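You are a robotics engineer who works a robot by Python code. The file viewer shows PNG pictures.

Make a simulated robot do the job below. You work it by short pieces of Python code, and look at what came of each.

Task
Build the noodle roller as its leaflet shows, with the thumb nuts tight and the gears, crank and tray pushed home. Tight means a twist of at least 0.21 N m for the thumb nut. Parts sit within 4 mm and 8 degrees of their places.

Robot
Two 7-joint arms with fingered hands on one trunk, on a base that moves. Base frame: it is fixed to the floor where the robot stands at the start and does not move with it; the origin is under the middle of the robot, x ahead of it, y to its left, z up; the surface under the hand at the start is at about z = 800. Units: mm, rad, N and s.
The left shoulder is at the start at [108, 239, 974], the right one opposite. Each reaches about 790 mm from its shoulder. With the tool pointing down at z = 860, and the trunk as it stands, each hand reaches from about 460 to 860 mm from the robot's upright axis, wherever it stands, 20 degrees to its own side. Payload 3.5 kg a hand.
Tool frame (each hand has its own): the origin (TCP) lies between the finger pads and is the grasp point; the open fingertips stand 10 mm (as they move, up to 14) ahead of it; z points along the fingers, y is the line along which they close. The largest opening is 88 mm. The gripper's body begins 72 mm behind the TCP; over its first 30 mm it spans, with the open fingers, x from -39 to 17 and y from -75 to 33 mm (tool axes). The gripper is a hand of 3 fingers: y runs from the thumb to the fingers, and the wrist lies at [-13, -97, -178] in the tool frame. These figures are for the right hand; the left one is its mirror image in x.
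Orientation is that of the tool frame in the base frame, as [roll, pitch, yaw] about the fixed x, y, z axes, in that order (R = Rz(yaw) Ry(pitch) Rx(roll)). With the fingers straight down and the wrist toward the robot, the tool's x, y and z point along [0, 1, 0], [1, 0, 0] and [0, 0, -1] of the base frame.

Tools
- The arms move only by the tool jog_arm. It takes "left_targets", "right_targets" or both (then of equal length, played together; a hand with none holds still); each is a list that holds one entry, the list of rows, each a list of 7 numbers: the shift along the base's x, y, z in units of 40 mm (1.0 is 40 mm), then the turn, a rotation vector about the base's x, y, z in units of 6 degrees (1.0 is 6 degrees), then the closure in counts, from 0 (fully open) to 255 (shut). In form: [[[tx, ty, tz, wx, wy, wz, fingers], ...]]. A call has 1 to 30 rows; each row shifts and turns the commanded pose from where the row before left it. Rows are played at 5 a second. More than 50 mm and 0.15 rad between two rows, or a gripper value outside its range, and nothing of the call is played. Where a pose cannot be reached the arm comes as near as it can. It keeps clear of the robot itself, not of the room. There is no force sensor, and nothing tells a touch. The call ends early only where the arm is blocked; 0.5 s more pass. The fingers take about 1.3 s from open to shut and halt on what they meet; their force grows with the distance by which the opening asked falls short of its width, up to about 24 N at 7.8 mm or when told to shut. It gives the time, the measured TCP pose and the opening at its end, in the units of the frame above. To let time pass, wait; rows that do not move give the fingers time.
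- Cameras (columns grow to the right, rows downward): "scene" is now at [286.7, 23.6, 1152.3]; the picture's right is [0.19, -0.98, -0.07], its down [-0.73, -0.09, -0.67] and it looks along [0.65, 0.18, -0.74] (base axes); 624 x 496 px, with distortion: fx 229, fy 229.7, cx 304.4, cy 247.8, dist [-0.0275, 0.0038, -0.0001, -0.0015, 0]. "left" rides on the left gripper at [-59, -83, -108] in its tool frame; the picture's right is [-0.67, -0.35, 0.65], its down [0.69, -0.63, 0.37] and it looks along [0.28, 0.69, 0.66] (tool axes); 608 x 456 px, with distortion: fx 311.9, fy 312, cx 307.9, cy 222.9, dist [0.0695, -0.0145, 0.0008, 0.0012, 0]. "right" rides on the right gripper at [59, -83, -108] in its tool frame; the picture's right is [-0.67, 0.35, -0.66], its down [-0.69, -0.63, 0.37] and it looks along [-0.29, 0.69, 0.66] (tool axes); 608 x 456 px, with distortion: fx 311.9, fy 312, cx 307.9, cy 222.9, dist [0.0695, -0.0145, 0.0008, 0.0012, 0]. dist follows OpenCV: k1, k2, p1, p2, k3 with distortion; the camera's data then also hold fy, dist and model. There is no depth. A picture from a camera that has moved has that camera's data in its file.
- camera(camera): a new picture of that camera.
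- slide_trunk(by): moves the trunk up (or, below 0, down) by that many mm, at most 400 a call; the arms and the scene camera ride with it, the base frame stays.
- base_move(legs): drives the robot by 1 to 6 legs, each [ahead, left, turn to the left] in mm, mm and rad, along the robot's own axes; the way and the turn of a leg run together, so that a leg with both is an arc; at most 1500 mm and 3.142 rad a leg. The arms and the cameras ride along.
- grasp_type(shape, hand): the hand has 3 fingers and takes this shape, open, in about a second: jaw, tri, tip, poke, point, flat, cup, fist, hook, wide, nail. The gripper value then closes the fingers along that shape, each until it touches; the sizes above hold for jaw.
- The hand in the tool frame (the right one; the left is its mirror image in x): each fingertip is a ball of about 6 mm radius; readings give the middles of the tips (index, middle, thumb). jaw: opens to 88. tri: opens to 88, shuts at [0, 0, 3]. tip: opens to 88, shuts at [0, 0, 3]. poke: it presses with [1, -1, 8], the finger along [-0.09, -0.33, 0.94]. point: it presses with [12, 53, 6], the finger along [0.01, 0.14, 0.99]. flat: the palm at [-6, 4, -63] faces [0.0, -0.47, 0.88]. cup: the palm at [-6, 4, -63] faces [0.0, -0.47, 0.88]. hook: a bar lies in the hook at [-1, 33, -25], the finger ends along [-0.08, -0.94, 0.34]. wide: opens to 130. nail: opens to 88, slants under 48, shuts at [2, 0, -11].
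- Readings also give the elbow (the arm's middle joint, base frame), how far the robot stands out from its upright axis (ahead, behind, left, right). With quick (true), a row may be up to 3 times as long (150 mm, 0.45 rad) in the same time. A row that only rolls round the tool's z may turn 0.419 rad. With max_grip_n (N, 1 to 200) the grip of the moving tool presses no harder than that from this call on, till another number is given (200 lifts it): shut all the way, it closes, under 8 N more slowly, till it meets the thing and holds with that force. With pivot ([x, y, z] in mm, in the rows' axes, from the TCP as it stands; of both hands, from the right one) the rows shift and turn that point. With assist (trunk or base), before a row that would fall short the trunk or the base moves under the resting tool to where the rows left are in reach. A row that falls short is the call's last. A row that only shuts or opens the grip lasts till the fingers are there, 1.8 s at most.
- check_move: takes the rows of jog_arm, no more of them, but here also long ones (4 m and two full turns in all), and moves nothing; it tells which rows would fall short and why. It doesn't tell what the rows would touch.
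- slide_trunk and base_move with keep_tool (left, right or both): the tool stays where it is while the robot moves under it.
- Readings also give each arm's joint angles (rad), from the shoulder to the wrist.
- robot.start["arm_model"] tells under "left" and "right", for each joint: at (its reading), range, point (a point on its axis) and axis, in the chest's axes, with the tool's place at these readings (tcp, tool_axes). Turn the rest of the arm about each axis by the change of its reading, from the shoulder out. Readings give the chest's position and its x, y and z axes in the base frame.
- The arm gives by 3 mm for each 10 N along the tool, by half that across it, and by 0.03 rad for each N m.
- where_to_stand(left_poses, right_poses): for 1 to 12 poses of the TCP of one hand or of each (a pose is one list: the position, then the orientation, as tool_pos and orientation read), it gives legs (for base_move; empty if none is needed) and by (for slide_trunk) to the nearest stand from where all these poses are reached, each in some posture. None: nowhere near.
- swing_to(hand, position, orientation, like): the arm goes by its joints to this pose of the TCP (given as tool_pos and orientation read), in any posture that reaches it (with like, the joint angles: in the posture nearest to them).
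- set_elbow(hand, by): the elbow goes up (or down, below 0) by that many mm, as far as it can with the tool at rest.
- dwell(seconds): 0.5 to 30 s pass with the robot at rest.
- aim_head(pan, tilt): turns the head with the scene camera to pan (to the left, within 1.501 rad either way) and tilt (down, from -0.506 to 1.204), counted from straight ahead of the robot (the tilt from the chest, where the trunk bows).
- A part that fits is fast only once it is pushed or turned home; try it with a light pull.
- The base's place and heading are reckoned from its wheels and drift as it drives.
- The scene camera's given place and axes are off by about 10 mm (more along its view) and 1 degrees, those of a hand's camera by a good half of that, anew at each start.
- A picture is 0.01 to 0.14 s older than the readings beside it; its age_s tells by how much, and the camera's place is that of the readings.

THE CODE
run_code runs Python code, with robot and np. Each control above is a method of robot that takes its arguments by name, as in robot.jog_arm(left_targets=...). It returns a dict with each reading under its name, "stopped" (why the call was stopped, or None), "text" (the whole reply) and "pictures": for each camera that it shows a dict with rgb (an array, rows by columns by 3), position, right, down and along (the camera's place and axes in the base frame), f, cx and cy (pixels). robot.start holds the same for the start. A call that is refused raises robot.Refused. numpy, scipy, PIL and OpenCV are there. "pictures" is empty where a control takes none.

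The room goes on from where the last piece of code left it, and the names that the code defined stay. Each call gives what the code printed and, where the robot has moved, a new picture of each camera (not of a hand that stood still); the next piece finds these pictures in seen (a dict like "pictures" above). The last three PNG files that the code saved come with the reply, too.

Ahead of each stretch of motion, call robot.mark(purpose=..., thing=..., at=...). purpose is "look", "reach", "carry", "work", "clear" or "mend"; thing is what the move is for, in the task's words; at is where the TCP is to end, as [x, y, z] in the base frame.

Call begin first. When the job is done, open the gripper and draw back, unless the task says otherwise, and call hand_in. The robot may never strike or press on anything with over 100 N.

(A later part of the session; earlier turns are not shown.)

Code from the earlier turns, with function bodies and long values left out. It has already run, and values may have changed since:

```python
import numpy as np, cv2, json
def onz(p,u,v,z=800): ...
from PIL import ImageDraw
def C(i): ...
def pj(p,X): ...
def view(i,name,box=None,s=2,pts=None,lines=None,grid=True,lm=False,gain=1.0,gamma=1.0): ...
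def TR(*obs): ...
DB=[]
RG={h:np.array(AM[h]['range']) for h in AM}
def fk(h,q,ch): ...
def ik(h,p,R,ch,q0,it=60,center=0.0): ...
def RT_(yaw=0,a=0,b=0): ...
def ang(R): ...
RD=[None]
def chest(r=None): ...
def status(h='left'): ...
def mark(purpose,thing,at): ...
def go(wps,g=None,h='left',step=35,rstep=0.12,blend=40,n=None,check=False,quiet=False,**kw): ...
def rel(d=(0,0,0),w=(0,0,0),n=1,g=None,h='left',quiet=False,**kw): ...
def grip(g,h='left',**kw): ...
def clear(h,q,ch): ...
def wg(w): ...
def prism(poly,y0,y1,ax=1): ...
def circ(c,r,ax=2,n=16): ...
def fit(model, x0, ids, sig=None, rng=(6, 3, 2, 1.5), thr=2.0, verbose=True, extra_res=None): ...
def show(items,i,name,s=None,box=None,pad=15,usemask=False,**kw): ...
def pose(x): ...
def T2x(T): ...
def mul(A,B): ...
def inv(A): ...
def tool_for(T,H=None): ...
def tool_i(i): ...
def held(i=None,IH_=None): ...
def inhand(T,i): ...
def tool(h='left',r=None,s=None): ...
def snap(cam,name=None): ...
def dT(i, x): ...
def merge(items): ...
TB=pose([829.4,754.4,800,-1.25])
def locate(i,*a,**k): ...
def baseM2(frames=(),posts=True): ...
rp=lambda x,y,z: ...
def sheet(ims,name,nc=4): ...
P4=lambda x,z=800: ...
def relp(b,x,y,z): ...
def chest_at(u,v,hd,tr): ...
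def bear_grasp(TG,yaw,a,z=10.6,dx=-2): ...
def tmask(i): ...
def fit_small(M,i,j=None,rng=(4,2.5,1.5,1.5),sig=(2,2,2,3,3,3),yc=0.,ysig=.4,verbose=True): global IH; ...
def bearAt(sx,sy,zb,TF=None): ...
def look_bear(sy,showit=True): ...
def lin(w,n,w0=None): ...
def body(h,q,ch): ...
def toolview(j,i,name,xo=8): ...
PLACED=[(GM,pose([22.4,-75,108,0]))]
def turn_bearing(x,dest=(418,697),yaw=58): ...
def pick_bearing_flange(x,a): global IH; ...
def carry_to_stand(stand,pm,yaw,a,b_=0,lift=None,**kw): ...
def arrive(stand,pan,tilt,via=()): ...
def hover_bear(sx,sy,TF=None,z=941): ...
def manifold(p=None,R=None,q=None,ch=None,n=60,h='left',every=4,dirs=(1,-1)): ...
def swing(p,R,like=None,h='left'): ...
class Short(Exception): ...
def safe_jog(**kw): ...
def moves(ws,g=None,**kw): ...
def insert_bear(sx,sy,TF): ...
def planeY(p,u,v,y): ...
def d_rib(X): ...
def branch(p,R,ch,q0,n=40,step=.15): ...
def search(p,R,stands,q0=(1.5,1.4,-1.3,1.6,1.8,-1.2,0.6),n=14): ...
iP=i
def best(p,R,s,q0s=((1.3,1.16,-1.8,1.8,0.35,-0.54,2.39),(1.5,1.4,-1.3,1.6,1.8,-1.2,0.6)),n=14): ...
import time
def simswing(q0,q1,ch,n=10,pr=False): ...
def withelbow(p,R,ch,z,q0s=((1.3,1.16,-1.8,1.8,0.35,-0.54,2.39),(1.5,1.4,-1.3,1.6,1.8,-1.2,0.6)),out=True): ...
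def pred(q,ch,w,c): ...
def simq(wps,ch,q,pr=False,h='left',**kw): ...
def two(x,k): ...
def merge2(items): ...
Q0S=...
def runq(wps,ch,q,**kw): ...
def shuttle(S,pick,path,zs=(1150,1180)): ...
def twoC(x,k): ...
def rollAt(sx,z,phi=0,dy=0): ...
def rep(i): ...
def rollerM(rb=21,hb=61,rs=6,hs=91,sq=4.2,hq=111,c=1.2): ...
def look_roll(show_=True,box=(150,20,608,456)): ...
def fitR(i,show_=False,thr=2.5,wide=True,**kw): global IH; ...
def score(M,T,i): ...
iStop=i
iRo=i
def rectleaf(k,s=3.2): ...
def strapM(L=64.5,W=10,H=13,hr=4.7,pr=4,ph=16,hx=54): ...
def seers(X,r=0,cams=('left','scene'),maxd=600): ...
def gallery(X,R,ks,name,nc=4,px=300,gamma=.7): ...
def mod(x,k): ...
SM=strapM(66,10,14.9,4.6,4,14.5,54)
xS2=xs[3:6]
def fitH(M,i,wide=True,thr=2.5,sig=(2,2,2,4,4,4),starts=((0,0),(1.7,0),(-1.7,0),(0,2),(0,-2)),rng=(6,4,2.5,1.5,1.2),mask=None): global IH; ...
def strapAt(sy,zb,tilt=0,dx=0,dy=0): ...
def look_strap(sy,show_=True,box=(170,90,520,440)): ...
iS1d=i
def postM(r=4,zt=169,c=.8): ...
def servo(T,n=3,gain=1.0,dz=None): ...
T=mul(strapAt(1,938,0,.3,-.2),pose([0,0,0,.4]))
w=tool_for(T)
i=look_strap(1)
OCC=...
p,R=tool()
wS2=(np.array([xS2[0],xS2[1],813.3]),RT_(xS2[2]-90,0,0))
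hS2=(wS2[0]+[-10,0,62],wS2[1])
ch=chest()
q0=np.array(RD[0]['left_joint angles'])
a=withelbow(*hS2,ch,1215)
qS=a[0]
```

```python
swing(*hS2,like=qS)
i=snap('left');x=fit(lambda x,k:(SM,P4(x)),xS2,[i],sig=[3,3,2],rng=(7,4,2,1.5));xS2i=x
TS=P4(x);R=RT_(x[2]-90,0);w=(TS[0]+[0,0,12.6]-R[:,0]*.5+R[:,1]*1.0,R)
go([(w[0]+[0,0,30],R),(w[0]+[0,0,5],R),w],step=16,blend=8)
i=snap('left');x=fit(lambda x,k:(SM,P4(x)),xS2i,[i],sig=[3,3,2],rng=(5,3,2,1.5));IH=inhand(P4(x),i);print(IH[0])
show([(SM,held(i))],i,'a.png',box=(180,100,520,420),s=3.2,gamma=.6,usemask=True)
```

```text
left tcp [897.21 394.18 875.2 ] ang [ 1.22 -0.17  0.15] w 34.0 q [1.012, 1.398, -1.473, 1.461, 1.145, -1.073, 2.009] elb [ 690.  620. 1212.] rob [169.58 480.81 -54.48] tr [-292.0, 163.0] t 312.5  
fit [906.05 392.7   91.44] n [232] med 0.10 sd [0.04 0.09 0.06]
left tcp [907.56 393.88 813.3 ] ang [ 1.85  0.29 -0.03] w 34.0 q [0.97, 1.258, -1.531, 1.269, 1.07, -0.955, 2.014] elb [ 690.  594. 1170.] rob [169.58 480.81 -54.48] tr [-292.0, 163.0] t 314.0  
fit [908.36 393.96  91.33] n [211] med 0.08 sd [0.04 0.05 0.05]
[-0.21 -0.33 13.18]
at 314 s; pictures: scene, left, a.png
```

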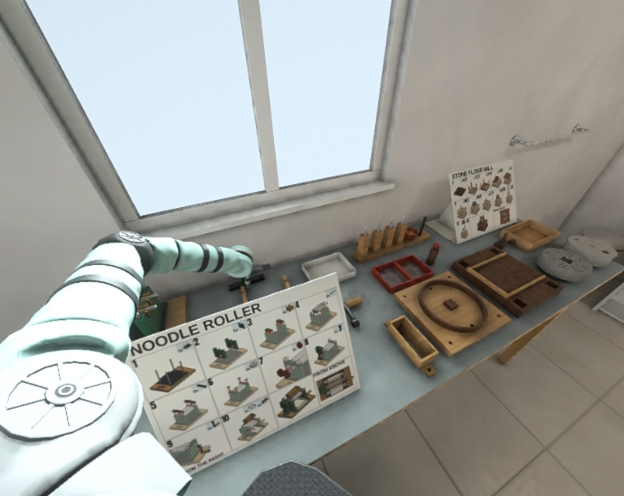

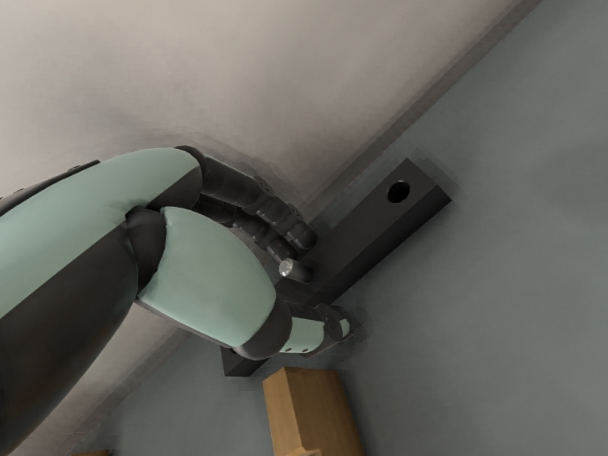

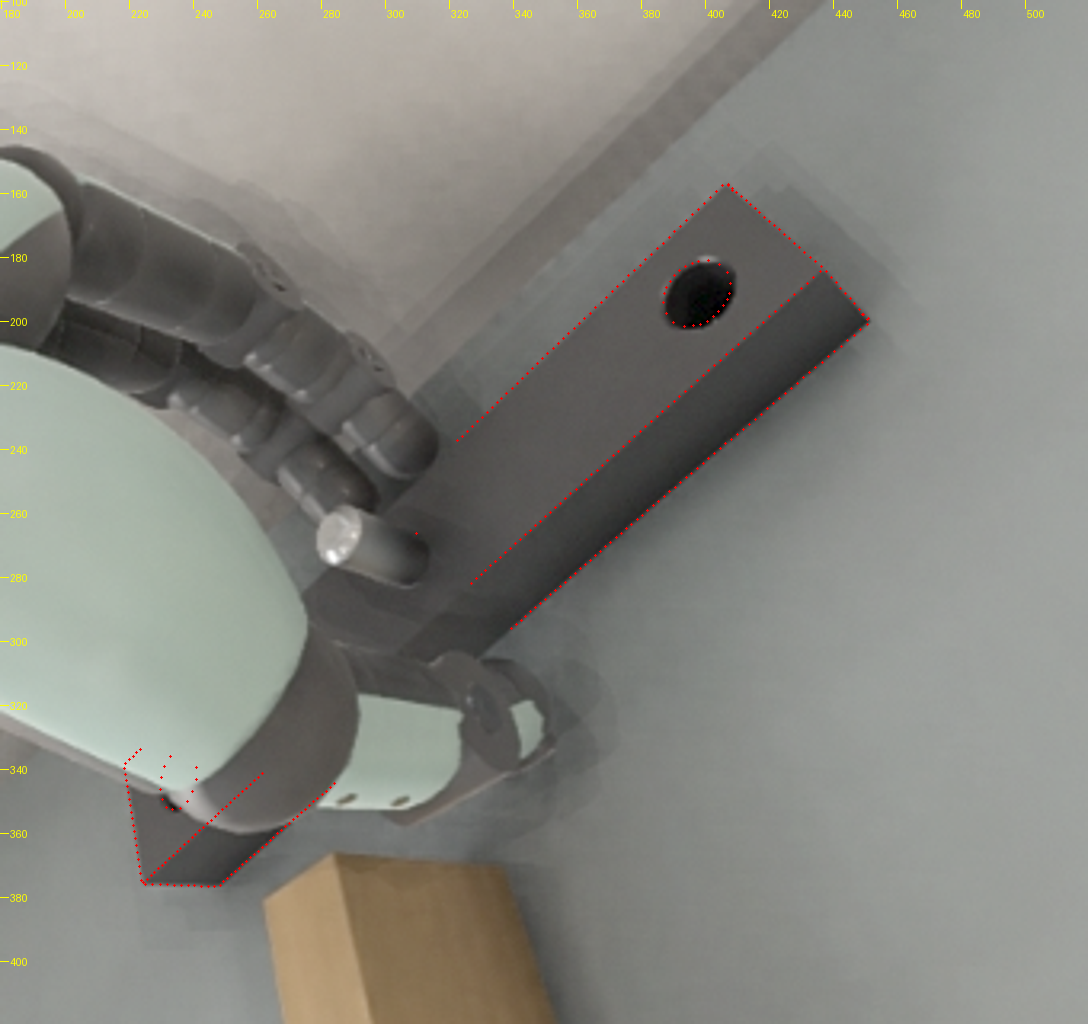

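```python
grip(255,max_grip_n=11);print(RD[0]['left_fingertips'])
i=snap('left');fitH(SM,i);print(T2x(held(i)))
p,R=tool();ch=chest();q0=np.array(RD[0]['left_joint angles'])
path=[(p+[0,0,35],R),(np.array([870,394,900.]),RT_(-8)),(np.array([805,400,1005.]),RT_(-50))]
qa=simq(path,ch,q0)
wS=tool_for(strapAt(-1,1000));print(wS[0],ang(wS[1]))
for a in branch(*wS,ch,[-0.5,1.23,0.81,1.28,2.62,-2.05,-0.5],8,.15): print('     ',a[0],a[1].round(),'%.2f'%a[2],a[3])
qq=ik('left',*wS,ch,[-0.35,1.2,0.81,1.2,2.62,-2.2,-0.4])[0];print(simswing(qa,qq,ch,pr=True));simq([tool_for(strapAt(-1,932))],ch,qq)
```

```text
left tcp [909.01 393.99 812.6 ] ang [ 1.68  0.4  -0.15] w 16.2 q [0.97, 1.255, -1.531, 1.265, 1.07, -0.955, 2.012] elb [ 690.  593. 1168.] rob [169.58 480.81 -54.48] tr [-292.0, 163.0] t 315.4  
[[-4.5, 14.2, 3.3], [10.1, 13.7, 3.2], [0.0, -13.8, 1.8]]
score [4.75, 4.75, 4.75, 4.75, 4.75] dx [ 1.02 -0.1   0.24  1.59 -0.12  0.36] IH [ 0.81 -0.21 12.95]
[907.52 395.19 800.23  93.04  -0.14   0.44]
  err 0.0 margin 0.56 j4 {'leaf': 65, 'wall': 33, 'sill': 56, 'table': 55} end [ 1.17  1.88 -1.48  1.95  1.47 -0.64  0.85] elb [ 643.  720. 1302.]
[ 826.89  679.34 1012.94] [-92.46   0.3   -0.46]
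      [-0.47  1.17  0.9   1.32  2.47 -2.   -0.6 ] [ 565.  822. 1132.] 0.39 78
      [-0.4   1.13  0.93  1.32  2.45 -2.1  -0.53] [ 567.  815. 1118.] 0.41 78
      [-0.34  1.09  0.96  1.32  2.43 -2.2  -0.46] [ 570.  806. 1104.] 0.43 78
      [-0.27  1.06  1.    1.33  2.43 -2.3  -0.39] [ 573.  796. 1092.] 0.44 78
      [-0.21  1.03  1.03  1.33  2.43 -2.41 -0.32] [ 577.  786. 1082.] 0.43 73
      [-0.16  1.    1.06  1.33  2.45 -2.52 -0.24] [ 580.  776. 1073.] 0.34 64
      [-0.11  0.98  1.09  1.33  2.48 -2.63 -0.16] [ 584.  766. 1066.] 0.24 56
      [-0.07  0.96  1.12  1.33  2.52 -2.73 -0.08] [ 587.  758. 1061.] 0.13 48
      [-0.47  1.17  0.9   1.32  2.47 -2.   -0.6 ] [ 565.  822. 1132.] 0.39 78
      [-0.54  1.21  0.87  1.31  2.5  -1.91 -0.67] [ 563.  829. 1148.] 0.36 78
      [-0.62  1.25  0.84  1.31  2.54 -1.82 -0.73] [ 562.  834. 1165.] 0.32 78
      [-0.7   1.3   0.81  1.31  2.59 -1.73 -0.8 ] [ 562.  837. 1182.] 0.27 78
      [-0.77  1.34  0.79  1.3   2.65 -1.65 -0.87] [ 562.  839. 1198.] 0.22 78
      [-0.86  1.39  0.78  1.3   2.71 -1.58 -0.94] [ 563.  839. 1215.] 0.15 78
      [-0.94  1.43  0.77  1.29  2.77 -1.52 -1.01] [ 565.  837. 1231.] 0.09 78
      [-1.03  1.47  0.77  1.29  2.84 -1.47 -1.08] [ 567.  834. 1246.] 0.02 78
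   [ 805.  400. 1005.] [-50.   0.   0.] [ 643.  720. 1302.] {'leaf': 102, 'wall': 133, 'sill': 99, 'table': 238, 'guard': 284, 'rib': 178, 'asm': 229, 'gears': 398}
   [ 811.  384. 1010.] [-56.   5.   3.] [ 655.  705. 1289.] {'leaf': 108, 'wall': 130, 'sill': 97, 'table': 242, 'guard': 281, 'rib': 182, 'asm': 246, 'gears': 391}
   [ 813.  372. 1013.] [-62.   7.   6.] [ 663.  696. 1270.] {'leaf': 113, 'wall': 130, 'sill': 97, 'table': 245, 'guard': 277, 'rib': 186, 'asm': 246, 'gears': 380}
   [ 813.  368. 1015.] [-68.   7.   9.] [ 668.  691. 1247.] {'leaf': 117, 'wall': 130, 'sill': 97, 'table': 246, 'guard': 268, 'rib': 184, 'asm': 236, 'gears': 364}
   [ 814.  374. 1016.] [-73.   6.  11.] [ 669.  692. 1223.] {'leaf': 100, 'wall': 128, 'sill': 96, 'table': 247, 'guard': 254, 'rib': 177, 'asm': 213, 'gears': 340}
   [ 818.  392. 1016.] [-78.   3.  12.] [ 666.  700. 1197.] {'leaf': 82, 'wall': 122, 'sill': 91, 'table': 247, 'guard': 235, 'rib': 172, 'asm': 191, 'gears': 313}
   [ 824.  423. 1016.] [-82.   0.  11.] [ 658.  713. 1172.] {'leaf': 68, 'wall': 108, 'sill': 84, 'table': 246, 'guard': 214, 'rib': 171, 'asm': 172, 'gears': 285}
   [ 831.  467. 1014.] [-86.  -2.   9.] [ 644.  732. 1150.] {'leaf': 61, 'wall': 89, 'sill': 76, 'table': 245, 'guard': 187, 'rib': 176, 'asm': 159, 'gears': 258}
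   [ 836.  526. 1012.] [-89.  -3.   6.] [ 624.  756. 1131.] {'leaf': 63, 'wall': 76, 'sill': 70, 'table': 243, 'guard': 160, 'rib': 187, 'asm': 152, 'gears': 233}
   [ 836.  597. 1011.] [-91.  -3.   3.] [ 599.  782. 1118.] {'leaf': 76, 'wall': 76, 'sill': 71, 'table': 243, 'guard': 135, 'rib': 207, 'asm': 102, 'gears': 215}
   [ 827.  679. 1013.] [-92.   0.  -0.] [ 569.  810. 1111.] {'leaf': 99, 'wall': 92, 'sill': 84, 'table': 246, 'guard': 118, 'rib': 240, 'asm': 78, 'gears': 207}
{'leaf': 61, 'wall': 76, 'sill': 70, 'table': 238, 'guard': 118, 'rib': 171, 'asm': 78, 'gears': 207}
  err 0.0 margin 0.44 j5 {'sill': 65, 'asm': 10} end [-0.27  0.98  0.89  1.28  2.27 -2.11 -0.63] elb [ 561.  793. 1070.]
at 315 s; pictures: scene, left
```

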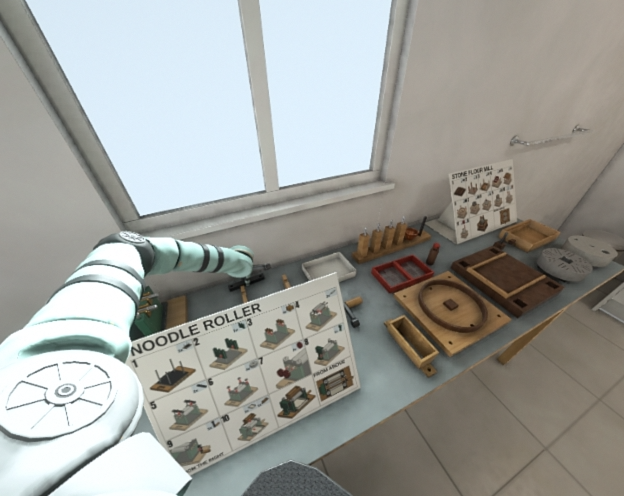

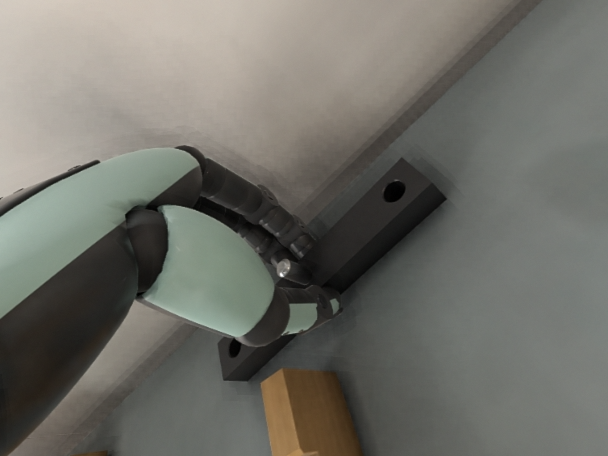

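```python
mark("carry","strap",tool_for(strapAt(-1,932))[0])
path[0]=(p+[0,0,48],R)
go(path,step=28,blend=20)
i=snap('left');iN0=i;fitH(SM,i)
wS=tool_for(strapAt(-1,990));qq=ik('left',*wS,chest(),[-0.42,1.14,0.92,1.32,2.45,-2.07,-0.55])[0]
cl=simswing(np.array(RD[0]['left_joint angles']),qq,chest());print(cl);assert min(cl.values())>40
swing(*wS,like=qq)
i=look_strap(-1);iN1=i
```

```text
left tcp [ 804.27  397.57 1005.6 ] ang [-50.    -0.29  -0.38] w 15.4 q [1.121, 1.89, -1.415, 1.963, 1.461, -0.637, 0.857] elb [ 645.  721. 1302.] rob [169.58 480.81 -54.48] tr [-292.0, 163.0] t 318.1  
score [7.39, 7.39, 7.38, 7.39, 7.41] dx [-0.05  0.34 -0.09 -0.38 -0.13  0.21] IH [ 0.75 -0.55 13.03]
{'leaf': 64, 'wall': 77, 'sill': 68, 'table': 232, 'guard': 121, 'rib': 172, 'asm': 68, 'gears': 211}
left tcp [ 829.49  679.1  1002.7 ] ang [-92.06   0.    -0.95] w 15.8 q [-0.405, 1.107, 0.916, 1.33, 2.426, -2.066, -0.548] elb [ 566.  817. 1115.] rob [169.58 480.81 -54.48] tr [-292.0, 163.0] t 322.1  
score [6.45, 6.45, 6.45, 6.45, 6.45] dx [-0.46 -0.07 -0.29  0.01 -0.07  0.22] IH [ 0.29 -0.48 13.32]
fit [ 1.17  0.57  0.09  0.01 -0.01 -0.  ] n [372] med 0.44 sd [0.18 0.18 0.2  0.05 0.04 0.04]
holes: front [  0.27   0.2  989.14] rear [  0.27   0.46 988.93] roll -0.1 d [1.17 0.57 0.09]
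at 322 s; pictures: scene, left, a.png
```

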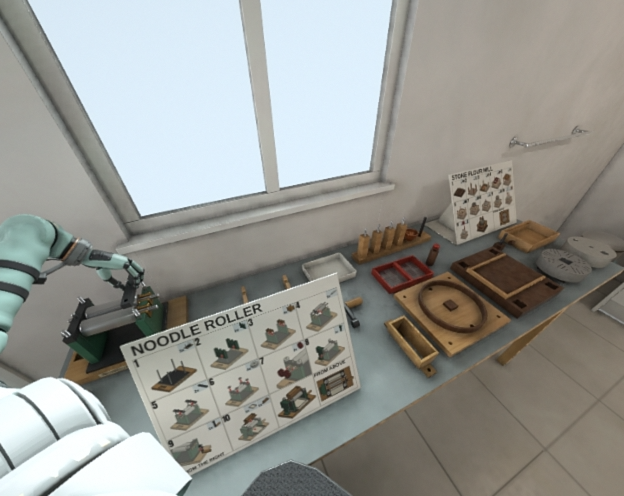

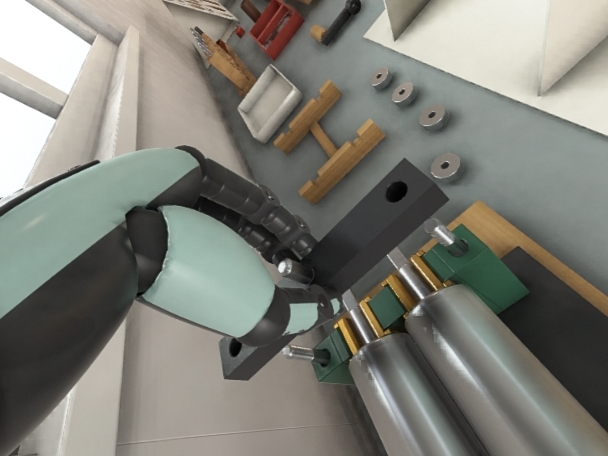

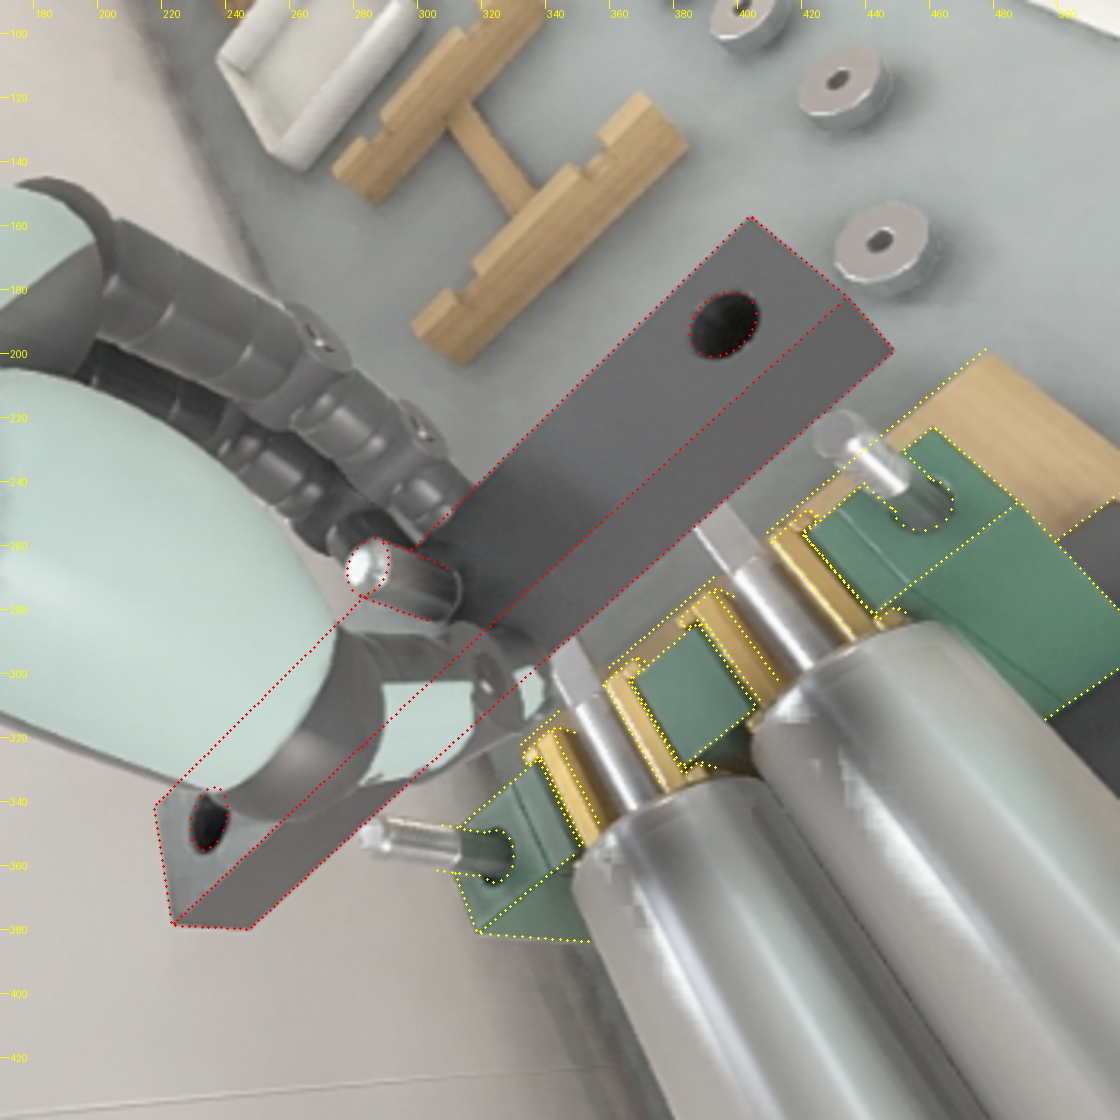

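```python
for sx in(-1,1):
    ms=DB[i].pop('mask');DB[i]['mask']=ms
    x=fit(lambda x,k:(postM(3.85,167.2),mul(TB,pose([x[0],x[1],0,0]))),[54*sx,-75],[i],sig=[1,1],rng=(3,2,1.5))
servo(strapAt(-1,971,-1.3,.35,-.2),5);i=look_strap(-1,False)
```

```text
fit [-53.34 -75.21] n [27] med 0.36 sd [0.11 0.24]
fit [ 53.99 -75.38] n [26] med 0.47 sd [0.32 0.25]
score [6.33, 6.33, 6.33, 6.33, 6.33] dx [-0.04  0.07  0.04  0.06  0.07  0.09] IH [ 0.26 -0.55 13.28]
fit [-0.59  0.25  0.43 -0.02 -0.07 -0.02] n [329] med 0.42 sd [0.16 0.16 0.18 0.05 0.04 0.04]
holes: front [  0.4   -0.21 968.28] rear [  0.37  -0.39 971.1 ] roll -0.2 d [-0.59  0.25  0.43]
at 323 s; pictures: scene, left
```

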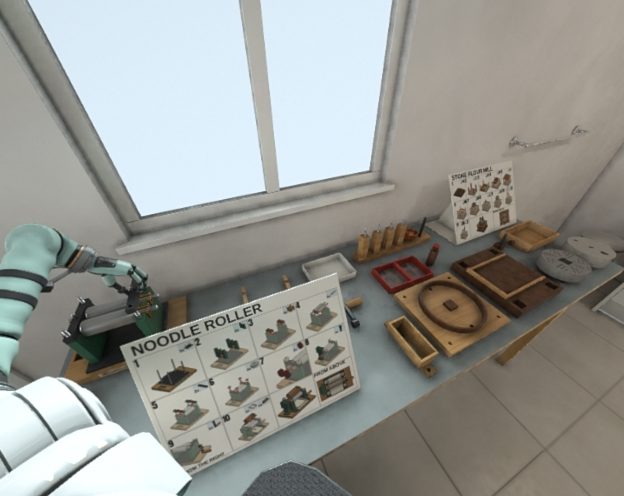

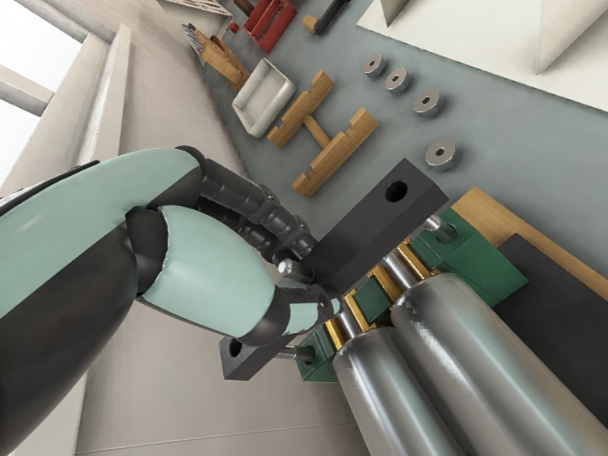

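```python
rel((0,0,-9),n=4,quiet=True);i=look_strap(-1,False)
T=mul(inv(TB),held(i))
if T[0][2]<162.5 and abs(T[1][2,0])<.045:
    servo(strapAt(-1,932.8,0,.35,-.25),6);i=look_strap(-1)
```

```text
score [5.96, 5.97, 5.97, 5.96, 5.97] dx [ 0.   -0.02 -0.02  0.04 -0.03 -0.03] IH [ 0.26 -0.54 13.29]
fit [ 0.19  1.6   0.6  -0.03 -0.    0.05] n [243] med 0.30 sd [0.17 0.17 0.19 0.05 0.04 0.04]
holes: front [  0.52  -0.24 960.57] rear [  0.49  -0.43 963.23] roll -0.2 d [0.19 1.6  0.6 ]
score [5.25, 5.25, 5.25, 5.26, 5.25] dx [ 0.1   0.97  0.74 -1.34  1.52  1.03] IH [ 0.35 -1.49 12.54]
fit [ 0.1   0.65 -0.07 -0.03 -0.    0.03] n [67] med 0.16 sd [0.3  0.21 0.33 0.05 0.05 0.05]
holes: front [  0.38   1.76 935.12] rear [  0.3   -1.04 932.2 ] roll -1.1 d [ 0.1   0.65 -0.07]
at 326 s; pictures: scene, left, a.png
```

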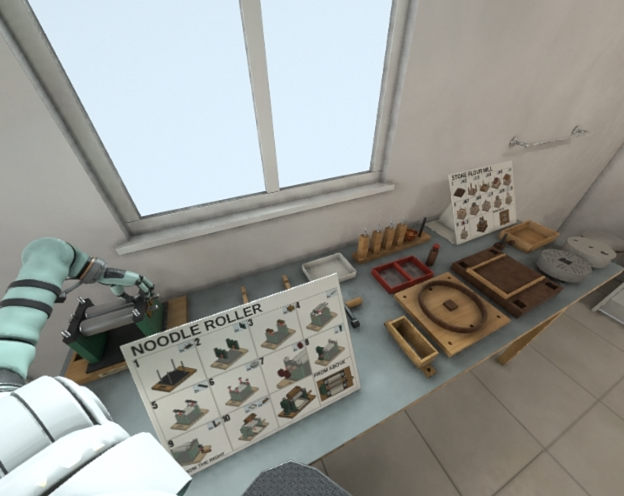

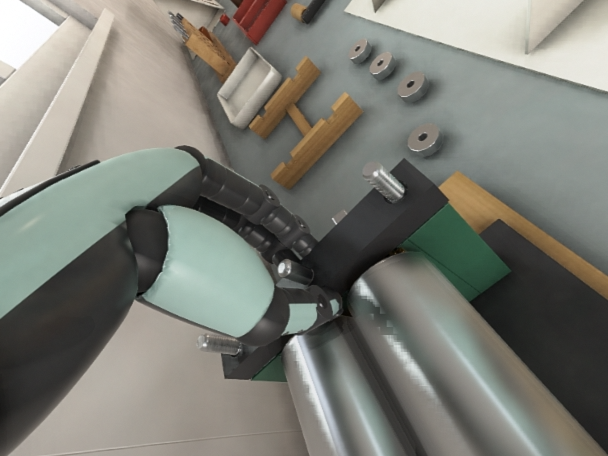

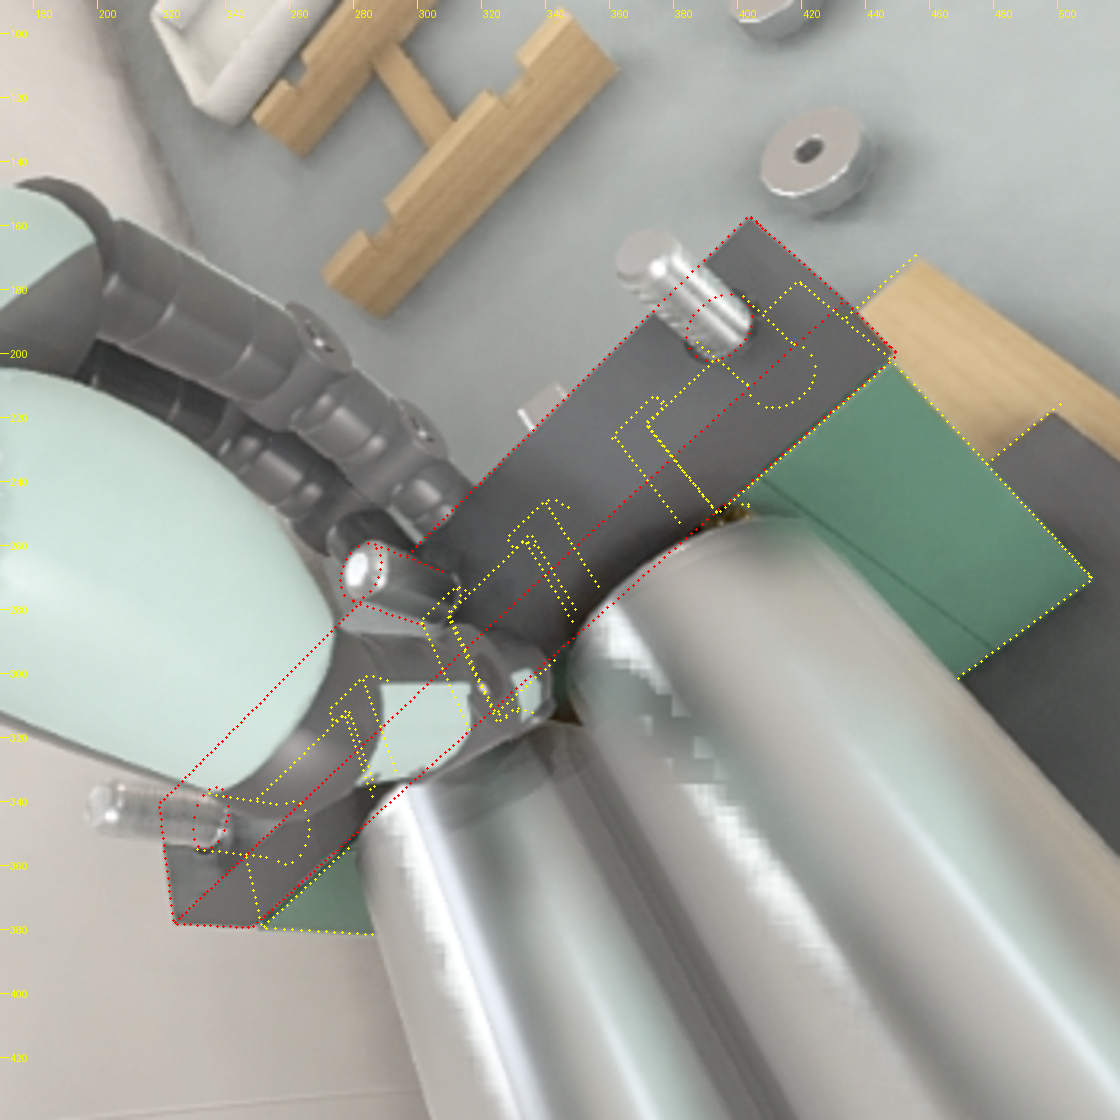

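```python
p,R=tool();mark("clear","strap",p+[0,0,60])
grip(wg(34))
PLACED.append((SM,pose([.3,-75.2,132,0])))
BM=merge([(baseM2((-1,1)),pose([0,0,0,0]))]+PLACED+OCC)
i=snap('left');locate(i,BM);iN2=i
def nutM(r=16.5,H=13,hr=4.3,n=12):
    t=np.arange(n)*2*np.pi/n;P=[(r*np.cos(a),r*np.sin(a)) for a in t]
    E=[e for k,e in enumerate(prism(P,0,H,2)) if k%3!=2]+circ([0,0,H],hr,2,12)
    return dict(E=E,cyl=[([0,0,0],[0,0,H],r*.985)],occ=[])
NP=[(724,542),(688,476),(682,409),(678,345)]
for n_,P in enumerate(NP):
    s=seers(np.array([*P,810.]),12,('left',));print([(float(a[0]),a[1]) for a in s[:8]])
ims=[]
for P in NP:
    X=np.array([*P,808.])
    for a in seers(X,22,('left',))[:5]:
        k=a[1];p_=C(k);u=pj(p_,X[None])[0];r=int(27*p_['f']/np.linalg.norm(p_['position']-X));im=view(k,None,[int(u[0]-r),int(u[1]-r),int(u[0]+r),int(u[1]+r)],130/r,gamma=.8).resize((260,260));ImageDraw.Draw(im).text((230,248),str(k),fill='red');ims.append(im)
sheet(ims,'a.png',5)
```

```text
left tcp [827.02 679.   947.4 ] ang [-92.29   0.23  -0.95] w 32.6 q [-0.316, 0.997, 0.866, 1.288, 2.292, -2.046, -0.654] elb [ 561.  799. 1080.] rob [169.58 480.81 -54.48] tr [-292.0, 163.0] t 327.5  
fit [ 0.1  -0.49  0.02 -0.01  0.03  0.04] n [273] med 0.18 sd [0.13 0.14 0.14 0.05 0.04 0.03]
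[(0.9, 42), (1.02, 74), (1.02, 115), (1.03, 114), (1.04, 73), (1.06, 70), (1.06, 72), (1.06, 113)]
[(1.2, 74), (1.2, 114), (1.2, 115), (1.21, 73), (1.23, 72), (1.23, 113), (1.24, 70), (1.24, 168)]
[(1.37, 114), (1.37, 115), (1.38, 73), (1.39, 113), (1.4, 72), (1.41, 70), (1.41, 111), (1.41, 168)]
[(0.56, 119), (0.67, 116), (1.41, 105), (1.54, 114), (1.55, 115), (1.57, 113), (1.58, 1), (1.58, 168)]
at 328 s; pictures: scene, left, a.png
```

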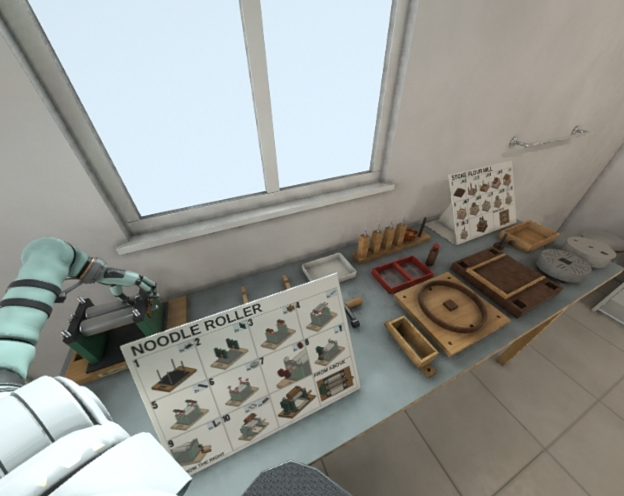

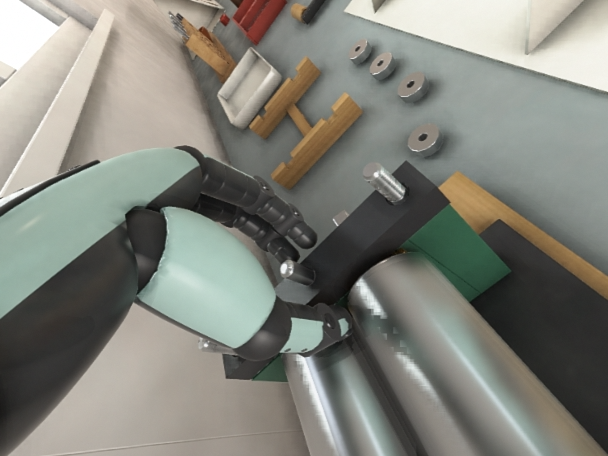

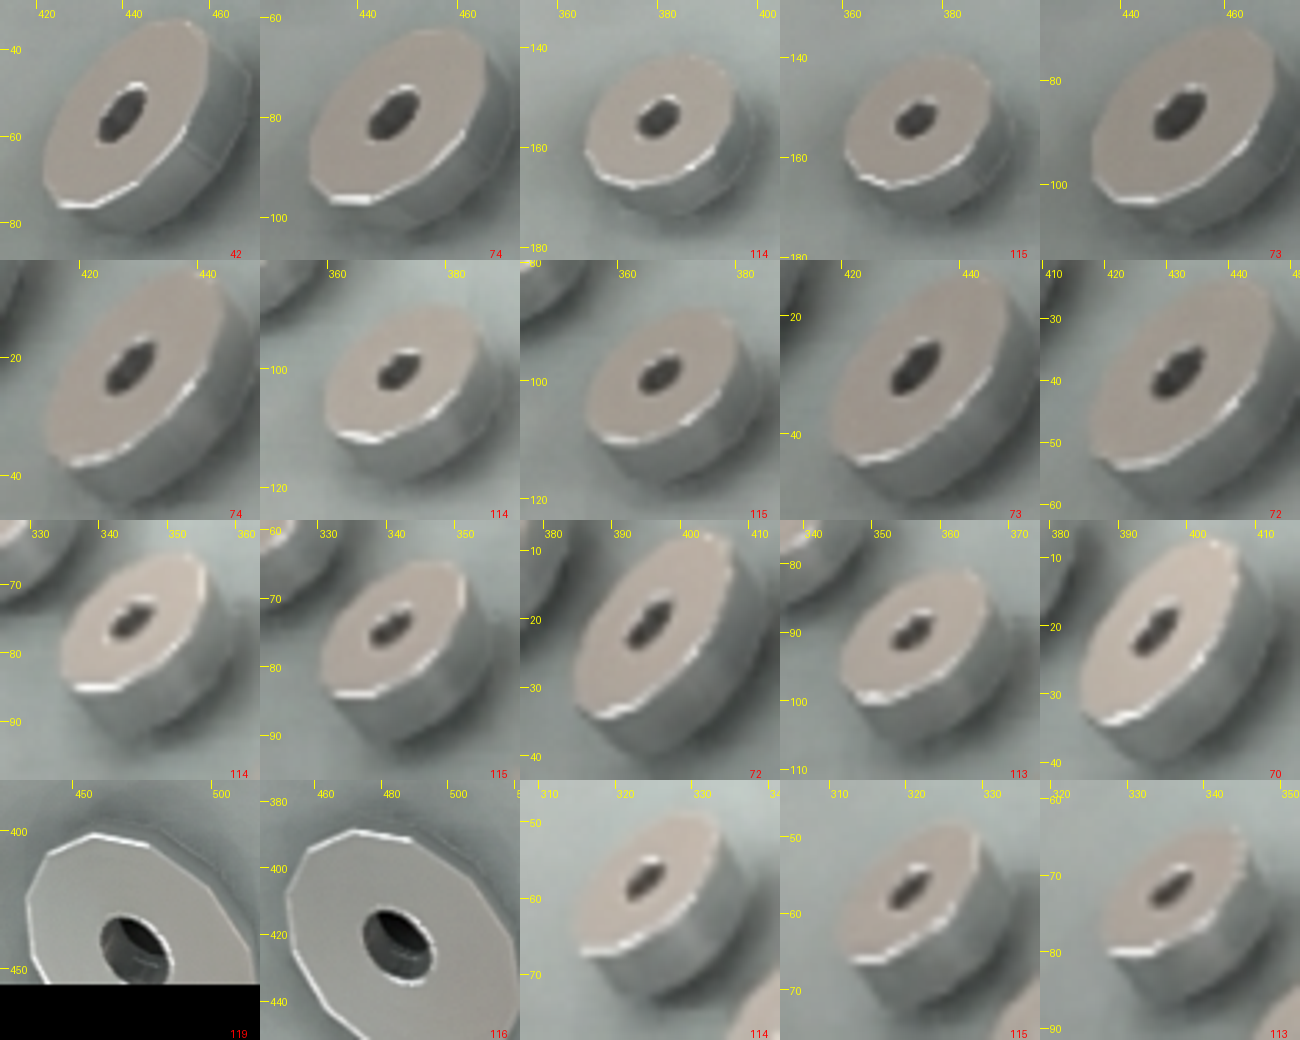

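```python
def nutM(r=16.5,H=13,hr=4.5,n=12):
    t=np.arange(n)*2*np.pi/n;P=[(r*np.cos(a),r*np.sin(a)) for a in t]
    E=[e for k,e in enumerate(prism(P,0,H,2)) if k%3!=2]+circ([0,0,H],hr,2,12)
    return dict(E=E,cyl=[([0,0,0],[0,0,H],r*.985)])
XN=[]
for P,ks in zip(NP,[[42,74,115,iN2,110],[74,115,iN2,110,111],[115,iN2,110,111],[116,105,115,iN2]]):
    best_=None
    for y0 in (0,10,20):
        def mod(x,k): n=ks.index(k);return nutM(*x[3:6]),mul(dT(k,np.r_[x[6+3*n:9+3*n],0,0,0]),P4(x[:3]))
        x=fit(mod,np.r_[P,y0,16.5,13,4.5,np.zeros(3*len(ks))],ks,sig=[3,3,10,1,2,.5]+[.7]*3*len(ks),rng=(4,2,1.5),verbose=False);s=np.mean([score(*mod(x,k),k) for k in ks])
        if best_ is None or s>best_[0]: best_=(s,x)
    print(best_[0],best_[1][:6]);XN.append(best_[1][:3])
def sweep(S,P,y0,y1,z=957,ez=(1000,1060,1120,1180,1240)):
    ch=chest_at(*S);lo,hi=RG['left'].T;res=[]
    ym=(y0+y1)/2;w=(np.array([*P,z]),RT_(ym))
    B=[]
    for q0_ in ((0.9,1.3,-.55,1.4,2.0,-1.5,.3),(-.3,1.1,.6,1.6,1.8,-1.5,.3)): B+=branch(*w,ch,q0_,14,.15)
    seen_=[]
    for a in B[::2]:
        if a[2]<.2 or any(np.abs(a[0]-s).max()<.15 for s in seen_): continue
        seen_.append(a[0]);lim=[]
        for sg in(1,-1):
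            q=a[0];y=ym
            while abs(y-ym)<125:
                qn,e=ik('left',w[0],RT_(y+8*sg),ch,q,it=12);c=clear('left',qn,ch)
                if e>.5 or np.minimum(qn-lo,hi-qn).min()<.15 or min(c[k] for k in('leaf','wall','sill','guard'))<22 or np.abs(qn-q).max()>.45: break
                q=qn;y+=8*sg
            lim.append(y)
        res.append((lim[0]-lim[1],lim,a[0],a[1].round()))
    return max(res,key=lambda r:r[0]) if res else None
PP={(sx,sy):(TB[0]+TB[1]@[54*sx+.3,75*sy-.2,0])[:2] for sx in(-1,1) for sy in(-1,1)};print(PP)
t0=time.time()
for S in [(169,481,-54.5,-291),(170,520,-40,-291),(170,547,-24,-291),(175,590,-16,-291)]:
    for k,P in PP.items(): print(S,k,sweep(S,P,-100,40))
print(time.time()-t0)
```

```text
5.078257846832275 [722.49 541.77   5.06  15.43  10.83   4.14]
5.132617473602295 [685.62 475.52   9.96  15.42  10.73   4.01]
6.047771334648132 [681.24 412.36   2.12  15.31  15.43   3.93]
5.374334752559662 [677.15 345.25  22.92  15.5   13.21   4.08]
{(-1, -1): array([774.07, 680.39]), (-1, 1): array([777.34, 830.35]), (1, -1): array([882.05, 678.03]), (1, 1): array([885.32, 828.  ])}
(169, 481, -54.5, -291) (-1, -1) (176.0, [50.0, -126.0], array([-0.73,  0.76,  0.92,  2.02,  1.52, -1.37,  0.41]), array([ 443.,  864., 1081.]))
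(169, 481, -54.5, -291) (-1, 1) (192.0, [82.0, -110.0], array([-0.77,  0.69,  1.17,  1.64,  1.81, -1.46, -0.1 ]), array([ 418.,  870., 1083.]))
(169, 481, -54.5, -291) (1, -1) (0.0, [-30.0, -30.0], array([ 1.37,  2.16, -2.18,  1.58,  2.65, -0.27, -0.59]), array([ 587.,  787., 1316.]))
(169, 481, -54.5, -291) (1, 1) (128.0, [58.0, -70.0], array([-0.5 ,  0.98,  1.08,  1.15,  1.77, -1.47, -0.23]), array([ 528.,  834., 1097.]))
(170, 520, -40, -291) (-1, -1) (176.0, [42.0, -134.0], array([-0.29,  1.06,  0.44,  2.  ,  1.38, -1.39,  0.68]), array([ 480.,  921., 1082.]))
(170, 520, -40, -291) (-1, 1) (184.0, [66.0, -118.0], array([-0.56,  1.  ,  0.77,  1.75,  1.68, -1.29,  0.14]), array([ 422.,  955., 1101.]))
(170, 520, -40, -291) (1, -1) (0.0, [-30.0, -30.0], array([ 0.15,  1.62, -0.39,  1.52,  1.68, -0.73,  0.43]), array([ 573.,  885., 1220.]))
(170, 520, -40, -291) (1, 1) (136.0, [58.0, -78.0], array([-0.35,  1.56,  0.1 ,  1.23,  2.18, -0.79, -0.25]), array([ 533.,  922., 1211.]))
(170, 547, -24, -291) (-1, -1) (192.0, [42.0, -150.0], array([ 0.45,  1.23, -0.4 ,  1.84,  1.33, -1.23,  0.83]), array([ 506.,  955., 1125.]))
(170, 547, -24, -291) (-1, 1) (200.0, [66.0, -134.0], array([ 0.04,  1.17,  0.16,  1.69,  1.57, -1.28,  0.3 ]), array([ 435.,  996., 1100.]))
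(170, 547, -24, -291) (1, -1) (0.0, [-30.0, -30.0], array([ 0.81,  1.1 , -0.62,  1.3 ,  1.47, -1.12,  0.47]), array([ 561.,  890., 1136.]))
(170, 547, -24, -291) (1, 1) (128.0, [58.0, -70.0], array([ 0.61,  1.26, -0.43,  1.12,  1.79, -1.08, -0.  ]), array([ 526.,  943., 1148.]))
(175, 590, -16, -291) (-1, -1) (192.0, [42.0, -150.0], array([ 0.84,  1.04, -0.76,  1.73,  1.28, -1.26,  0.92]), array([ 522.,  968., 1126.]))
(175, 590, -16, -291) (-1, 1) (200.0, [58.0, -142.0], array([ 0.54,  1.32, -0.53,  1.68,  1.53, -1.03,  0.47]), array([ 458., 1044., 1155.]))
(175, 590, -16, -291) (1, -1) (0.0, [-30.0, -30.0], array([ 1.04,  0.81, -0.73,  1.12,  1.38, -1.17,  0.48]), array([ 562.,  891., 1128.]))
(175, 590, -16, -291) (1, 1) (120.0, [58.0, -62.0], array([ 0.87,  1.01, -0.56,  1.06,  1.62, -1.15,  0.11]), array([ 530.,  961., 1132.]))
16.796709299087524
at 328 s; pictures: none, as the robot has not moved
```

```python
X=np.array([945,715,1036.])
s=seers(X,10,('left',));print([(float(a[0]),a[1]) for a in s[:20]])
gallery(X,45,[121,122,iStop,iRo,103,iS1d,iN1,iP],'a.png',4,330,gamma=1.3)
def onx(i,u,v,x):
    t,R=tool_i(i);c=C(i)['position'];P=onz(C(i),u,v,c[2]-100 if onz(C(i),u,v,c[2]-100)@C(i)['along']>c@C(i)['along'] else c[2]+100);d=R.T@(P-c);c=R.T@(c-t);return c+d*(x-c[0])/d[0]
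for uv in [(110,156),(150,149),(185,146),(200,151),(230,163),(262,177),(272,190),(297,208),(306,224),(316,240)]: print(uv,[onx(iN2,*uv,x).round() for x in(-5,-10)])
view(iN2,'b.png',(0,120,380,400),3)
```

```text
[(0.6, 122), (0.6, 128), (0.6, 129), (0.61, 123), (0.61, 124), (0.61, 125), (0.61, 126), (0.61, 127), (0.79, 75), (0.8, 141), (0.83, 121), (0.88, 142), (0.89, 143), (0.91, 144), (0.91, 145), (0.91, 146), (0.91, 147), (0.99, 148), (1.02, 43), (1.36, 52)]
(110, 156) [array([ -5.,  14., -88.]), array([-10.,   4., -90.])]
(150, 149) [array([ -5.,  31., -76.]), array([-10.,  20., -79.])]
(185, 146) [array([ -5.,  50., -61.]), array([-10.,  38., -65.])]
(200, 151) [array([ -5.,  54., -53.]), array([-10.,  41., -58.])]
(230, 163) [array([ -5.,  61., -35.]), array([-10.,  47., -42.])]
(262, 177) [array([ -5.,  69., -11.]), array([-10.,  54., -20.])]
(272, 190) [array([-5., 59., -6.]), array([-10.,  45., -16.])]
(297, 208) [array([-5., 54., 13.]), array([-10.,  41.,   1.])]
(306, 224) [array([-5., 39., 13.]), array([-10.,  28.,   2.])]
(316, 240) [array([-5., 26., 15.]), array([-10.,  16.,   3.])]
at 328 s; pictures: a.png, b.png
```

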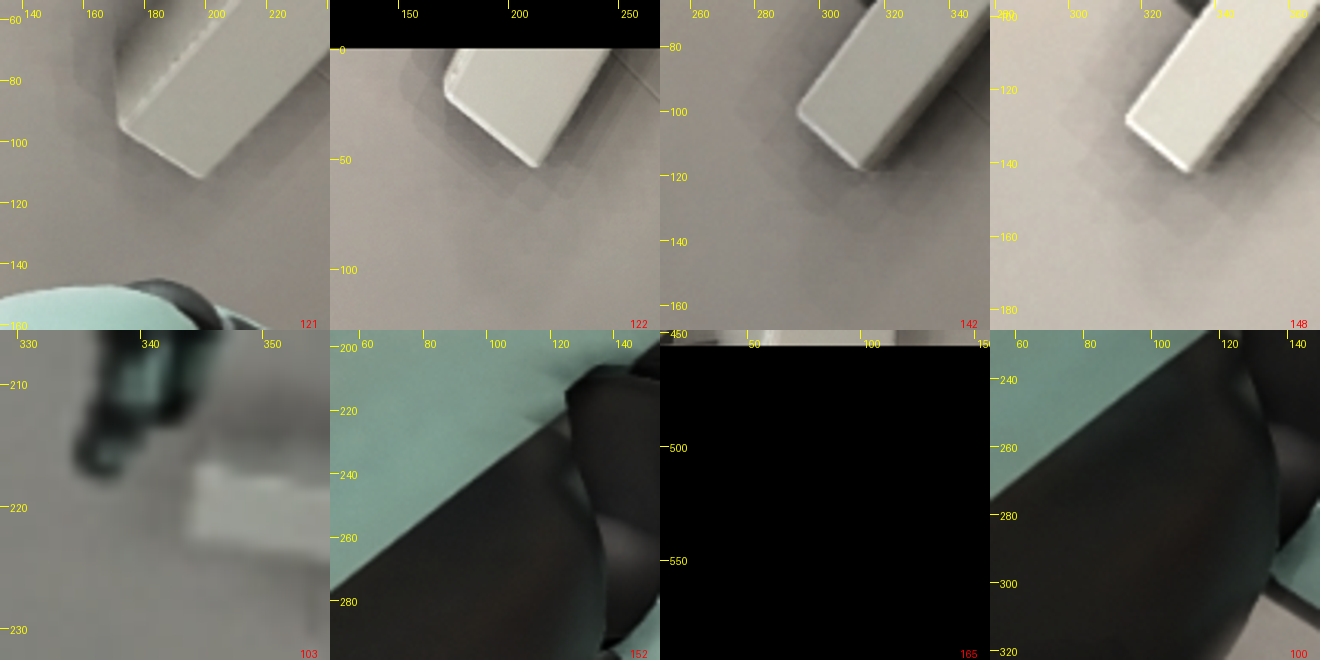

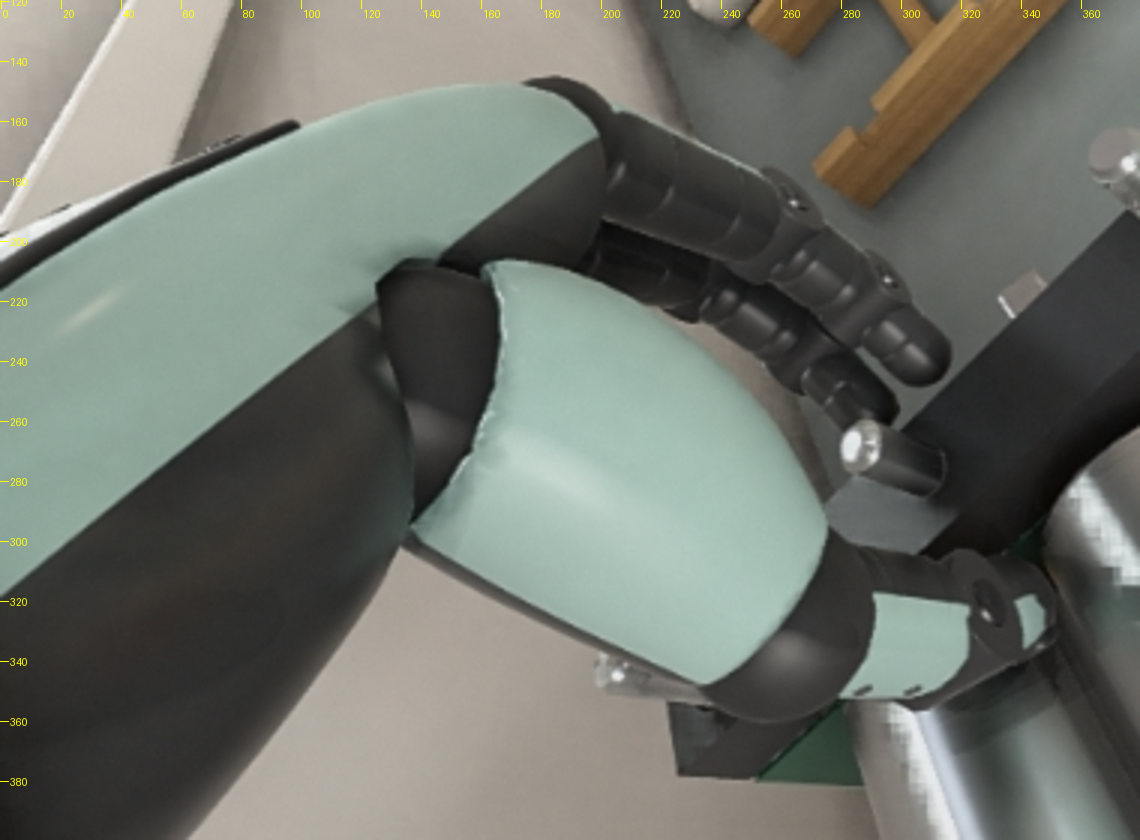

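```python
print(TR((121,172,95),(122,170,21),(142,293,101),(148,316,128)));print(TR((121,198,112),(122,213,53),(142,313,119),(148,332,143)))
def handpts(w=44):
    o=w/2+6;L=lambda a,b,r,n:[np.r_[np.array(a)+(np.array(b)-a)*f,r] for f in np.linspace(0,1,n)];B=[]
    for x,xk in((-5,-10),(9,13)):
        pip=(x*.5+xk*.5,36+w*.2,-24);B+=L((x,o,3),pip,7,4)+L(pip,(xk,28,-62),9.5,4)
    B+=L((0,-o,2),(2,-30-w*.2,-35),8,4)+L((2,-28-w*.15,-40),(0,-25,-75),19,3)
    for x in(-3,22): B+=L((x,17,-74),(x,-50,-112),17,5)
    B+=L((11,-55,-125),(13,-97,-178),36,3)+L((-59,-83,-108),(-35,-75,-135),20,2)
    return np.array(B)
def body(h,q,ch,w=44):
    t,R,P,A=fk(h,q,ch);L=lambda a,b,r,n=6:[np.r_[a+(b-a)*f,r] for f in np.linspace(0,1,n)]
    H=HP.copy()
    if h=='right': H[:,0]*=-1
    return np.vstack([L(P[1],P[3],58)+L(P[3],P[5],46,8),np.c_[t+H[:,:3]@R.T,H[:,3]]])
HP=handpts(44)
```

```text
(array([ 942.03,  710.39, 1050.55]), [array([ 1. , -0.3]), array([-0.2,  0.2]), array([-0.8, -0.3]), array([0. , 0.3])])
(array([ 942.37,  710.51, 1029.83]), [array([ 1.6, -0.4]), array([-1.4,  2.1]), array([-1.5, -0.5]), array([ 1. , -0.3])])
at 328 s; pictures: none, as the robot has not moved
```

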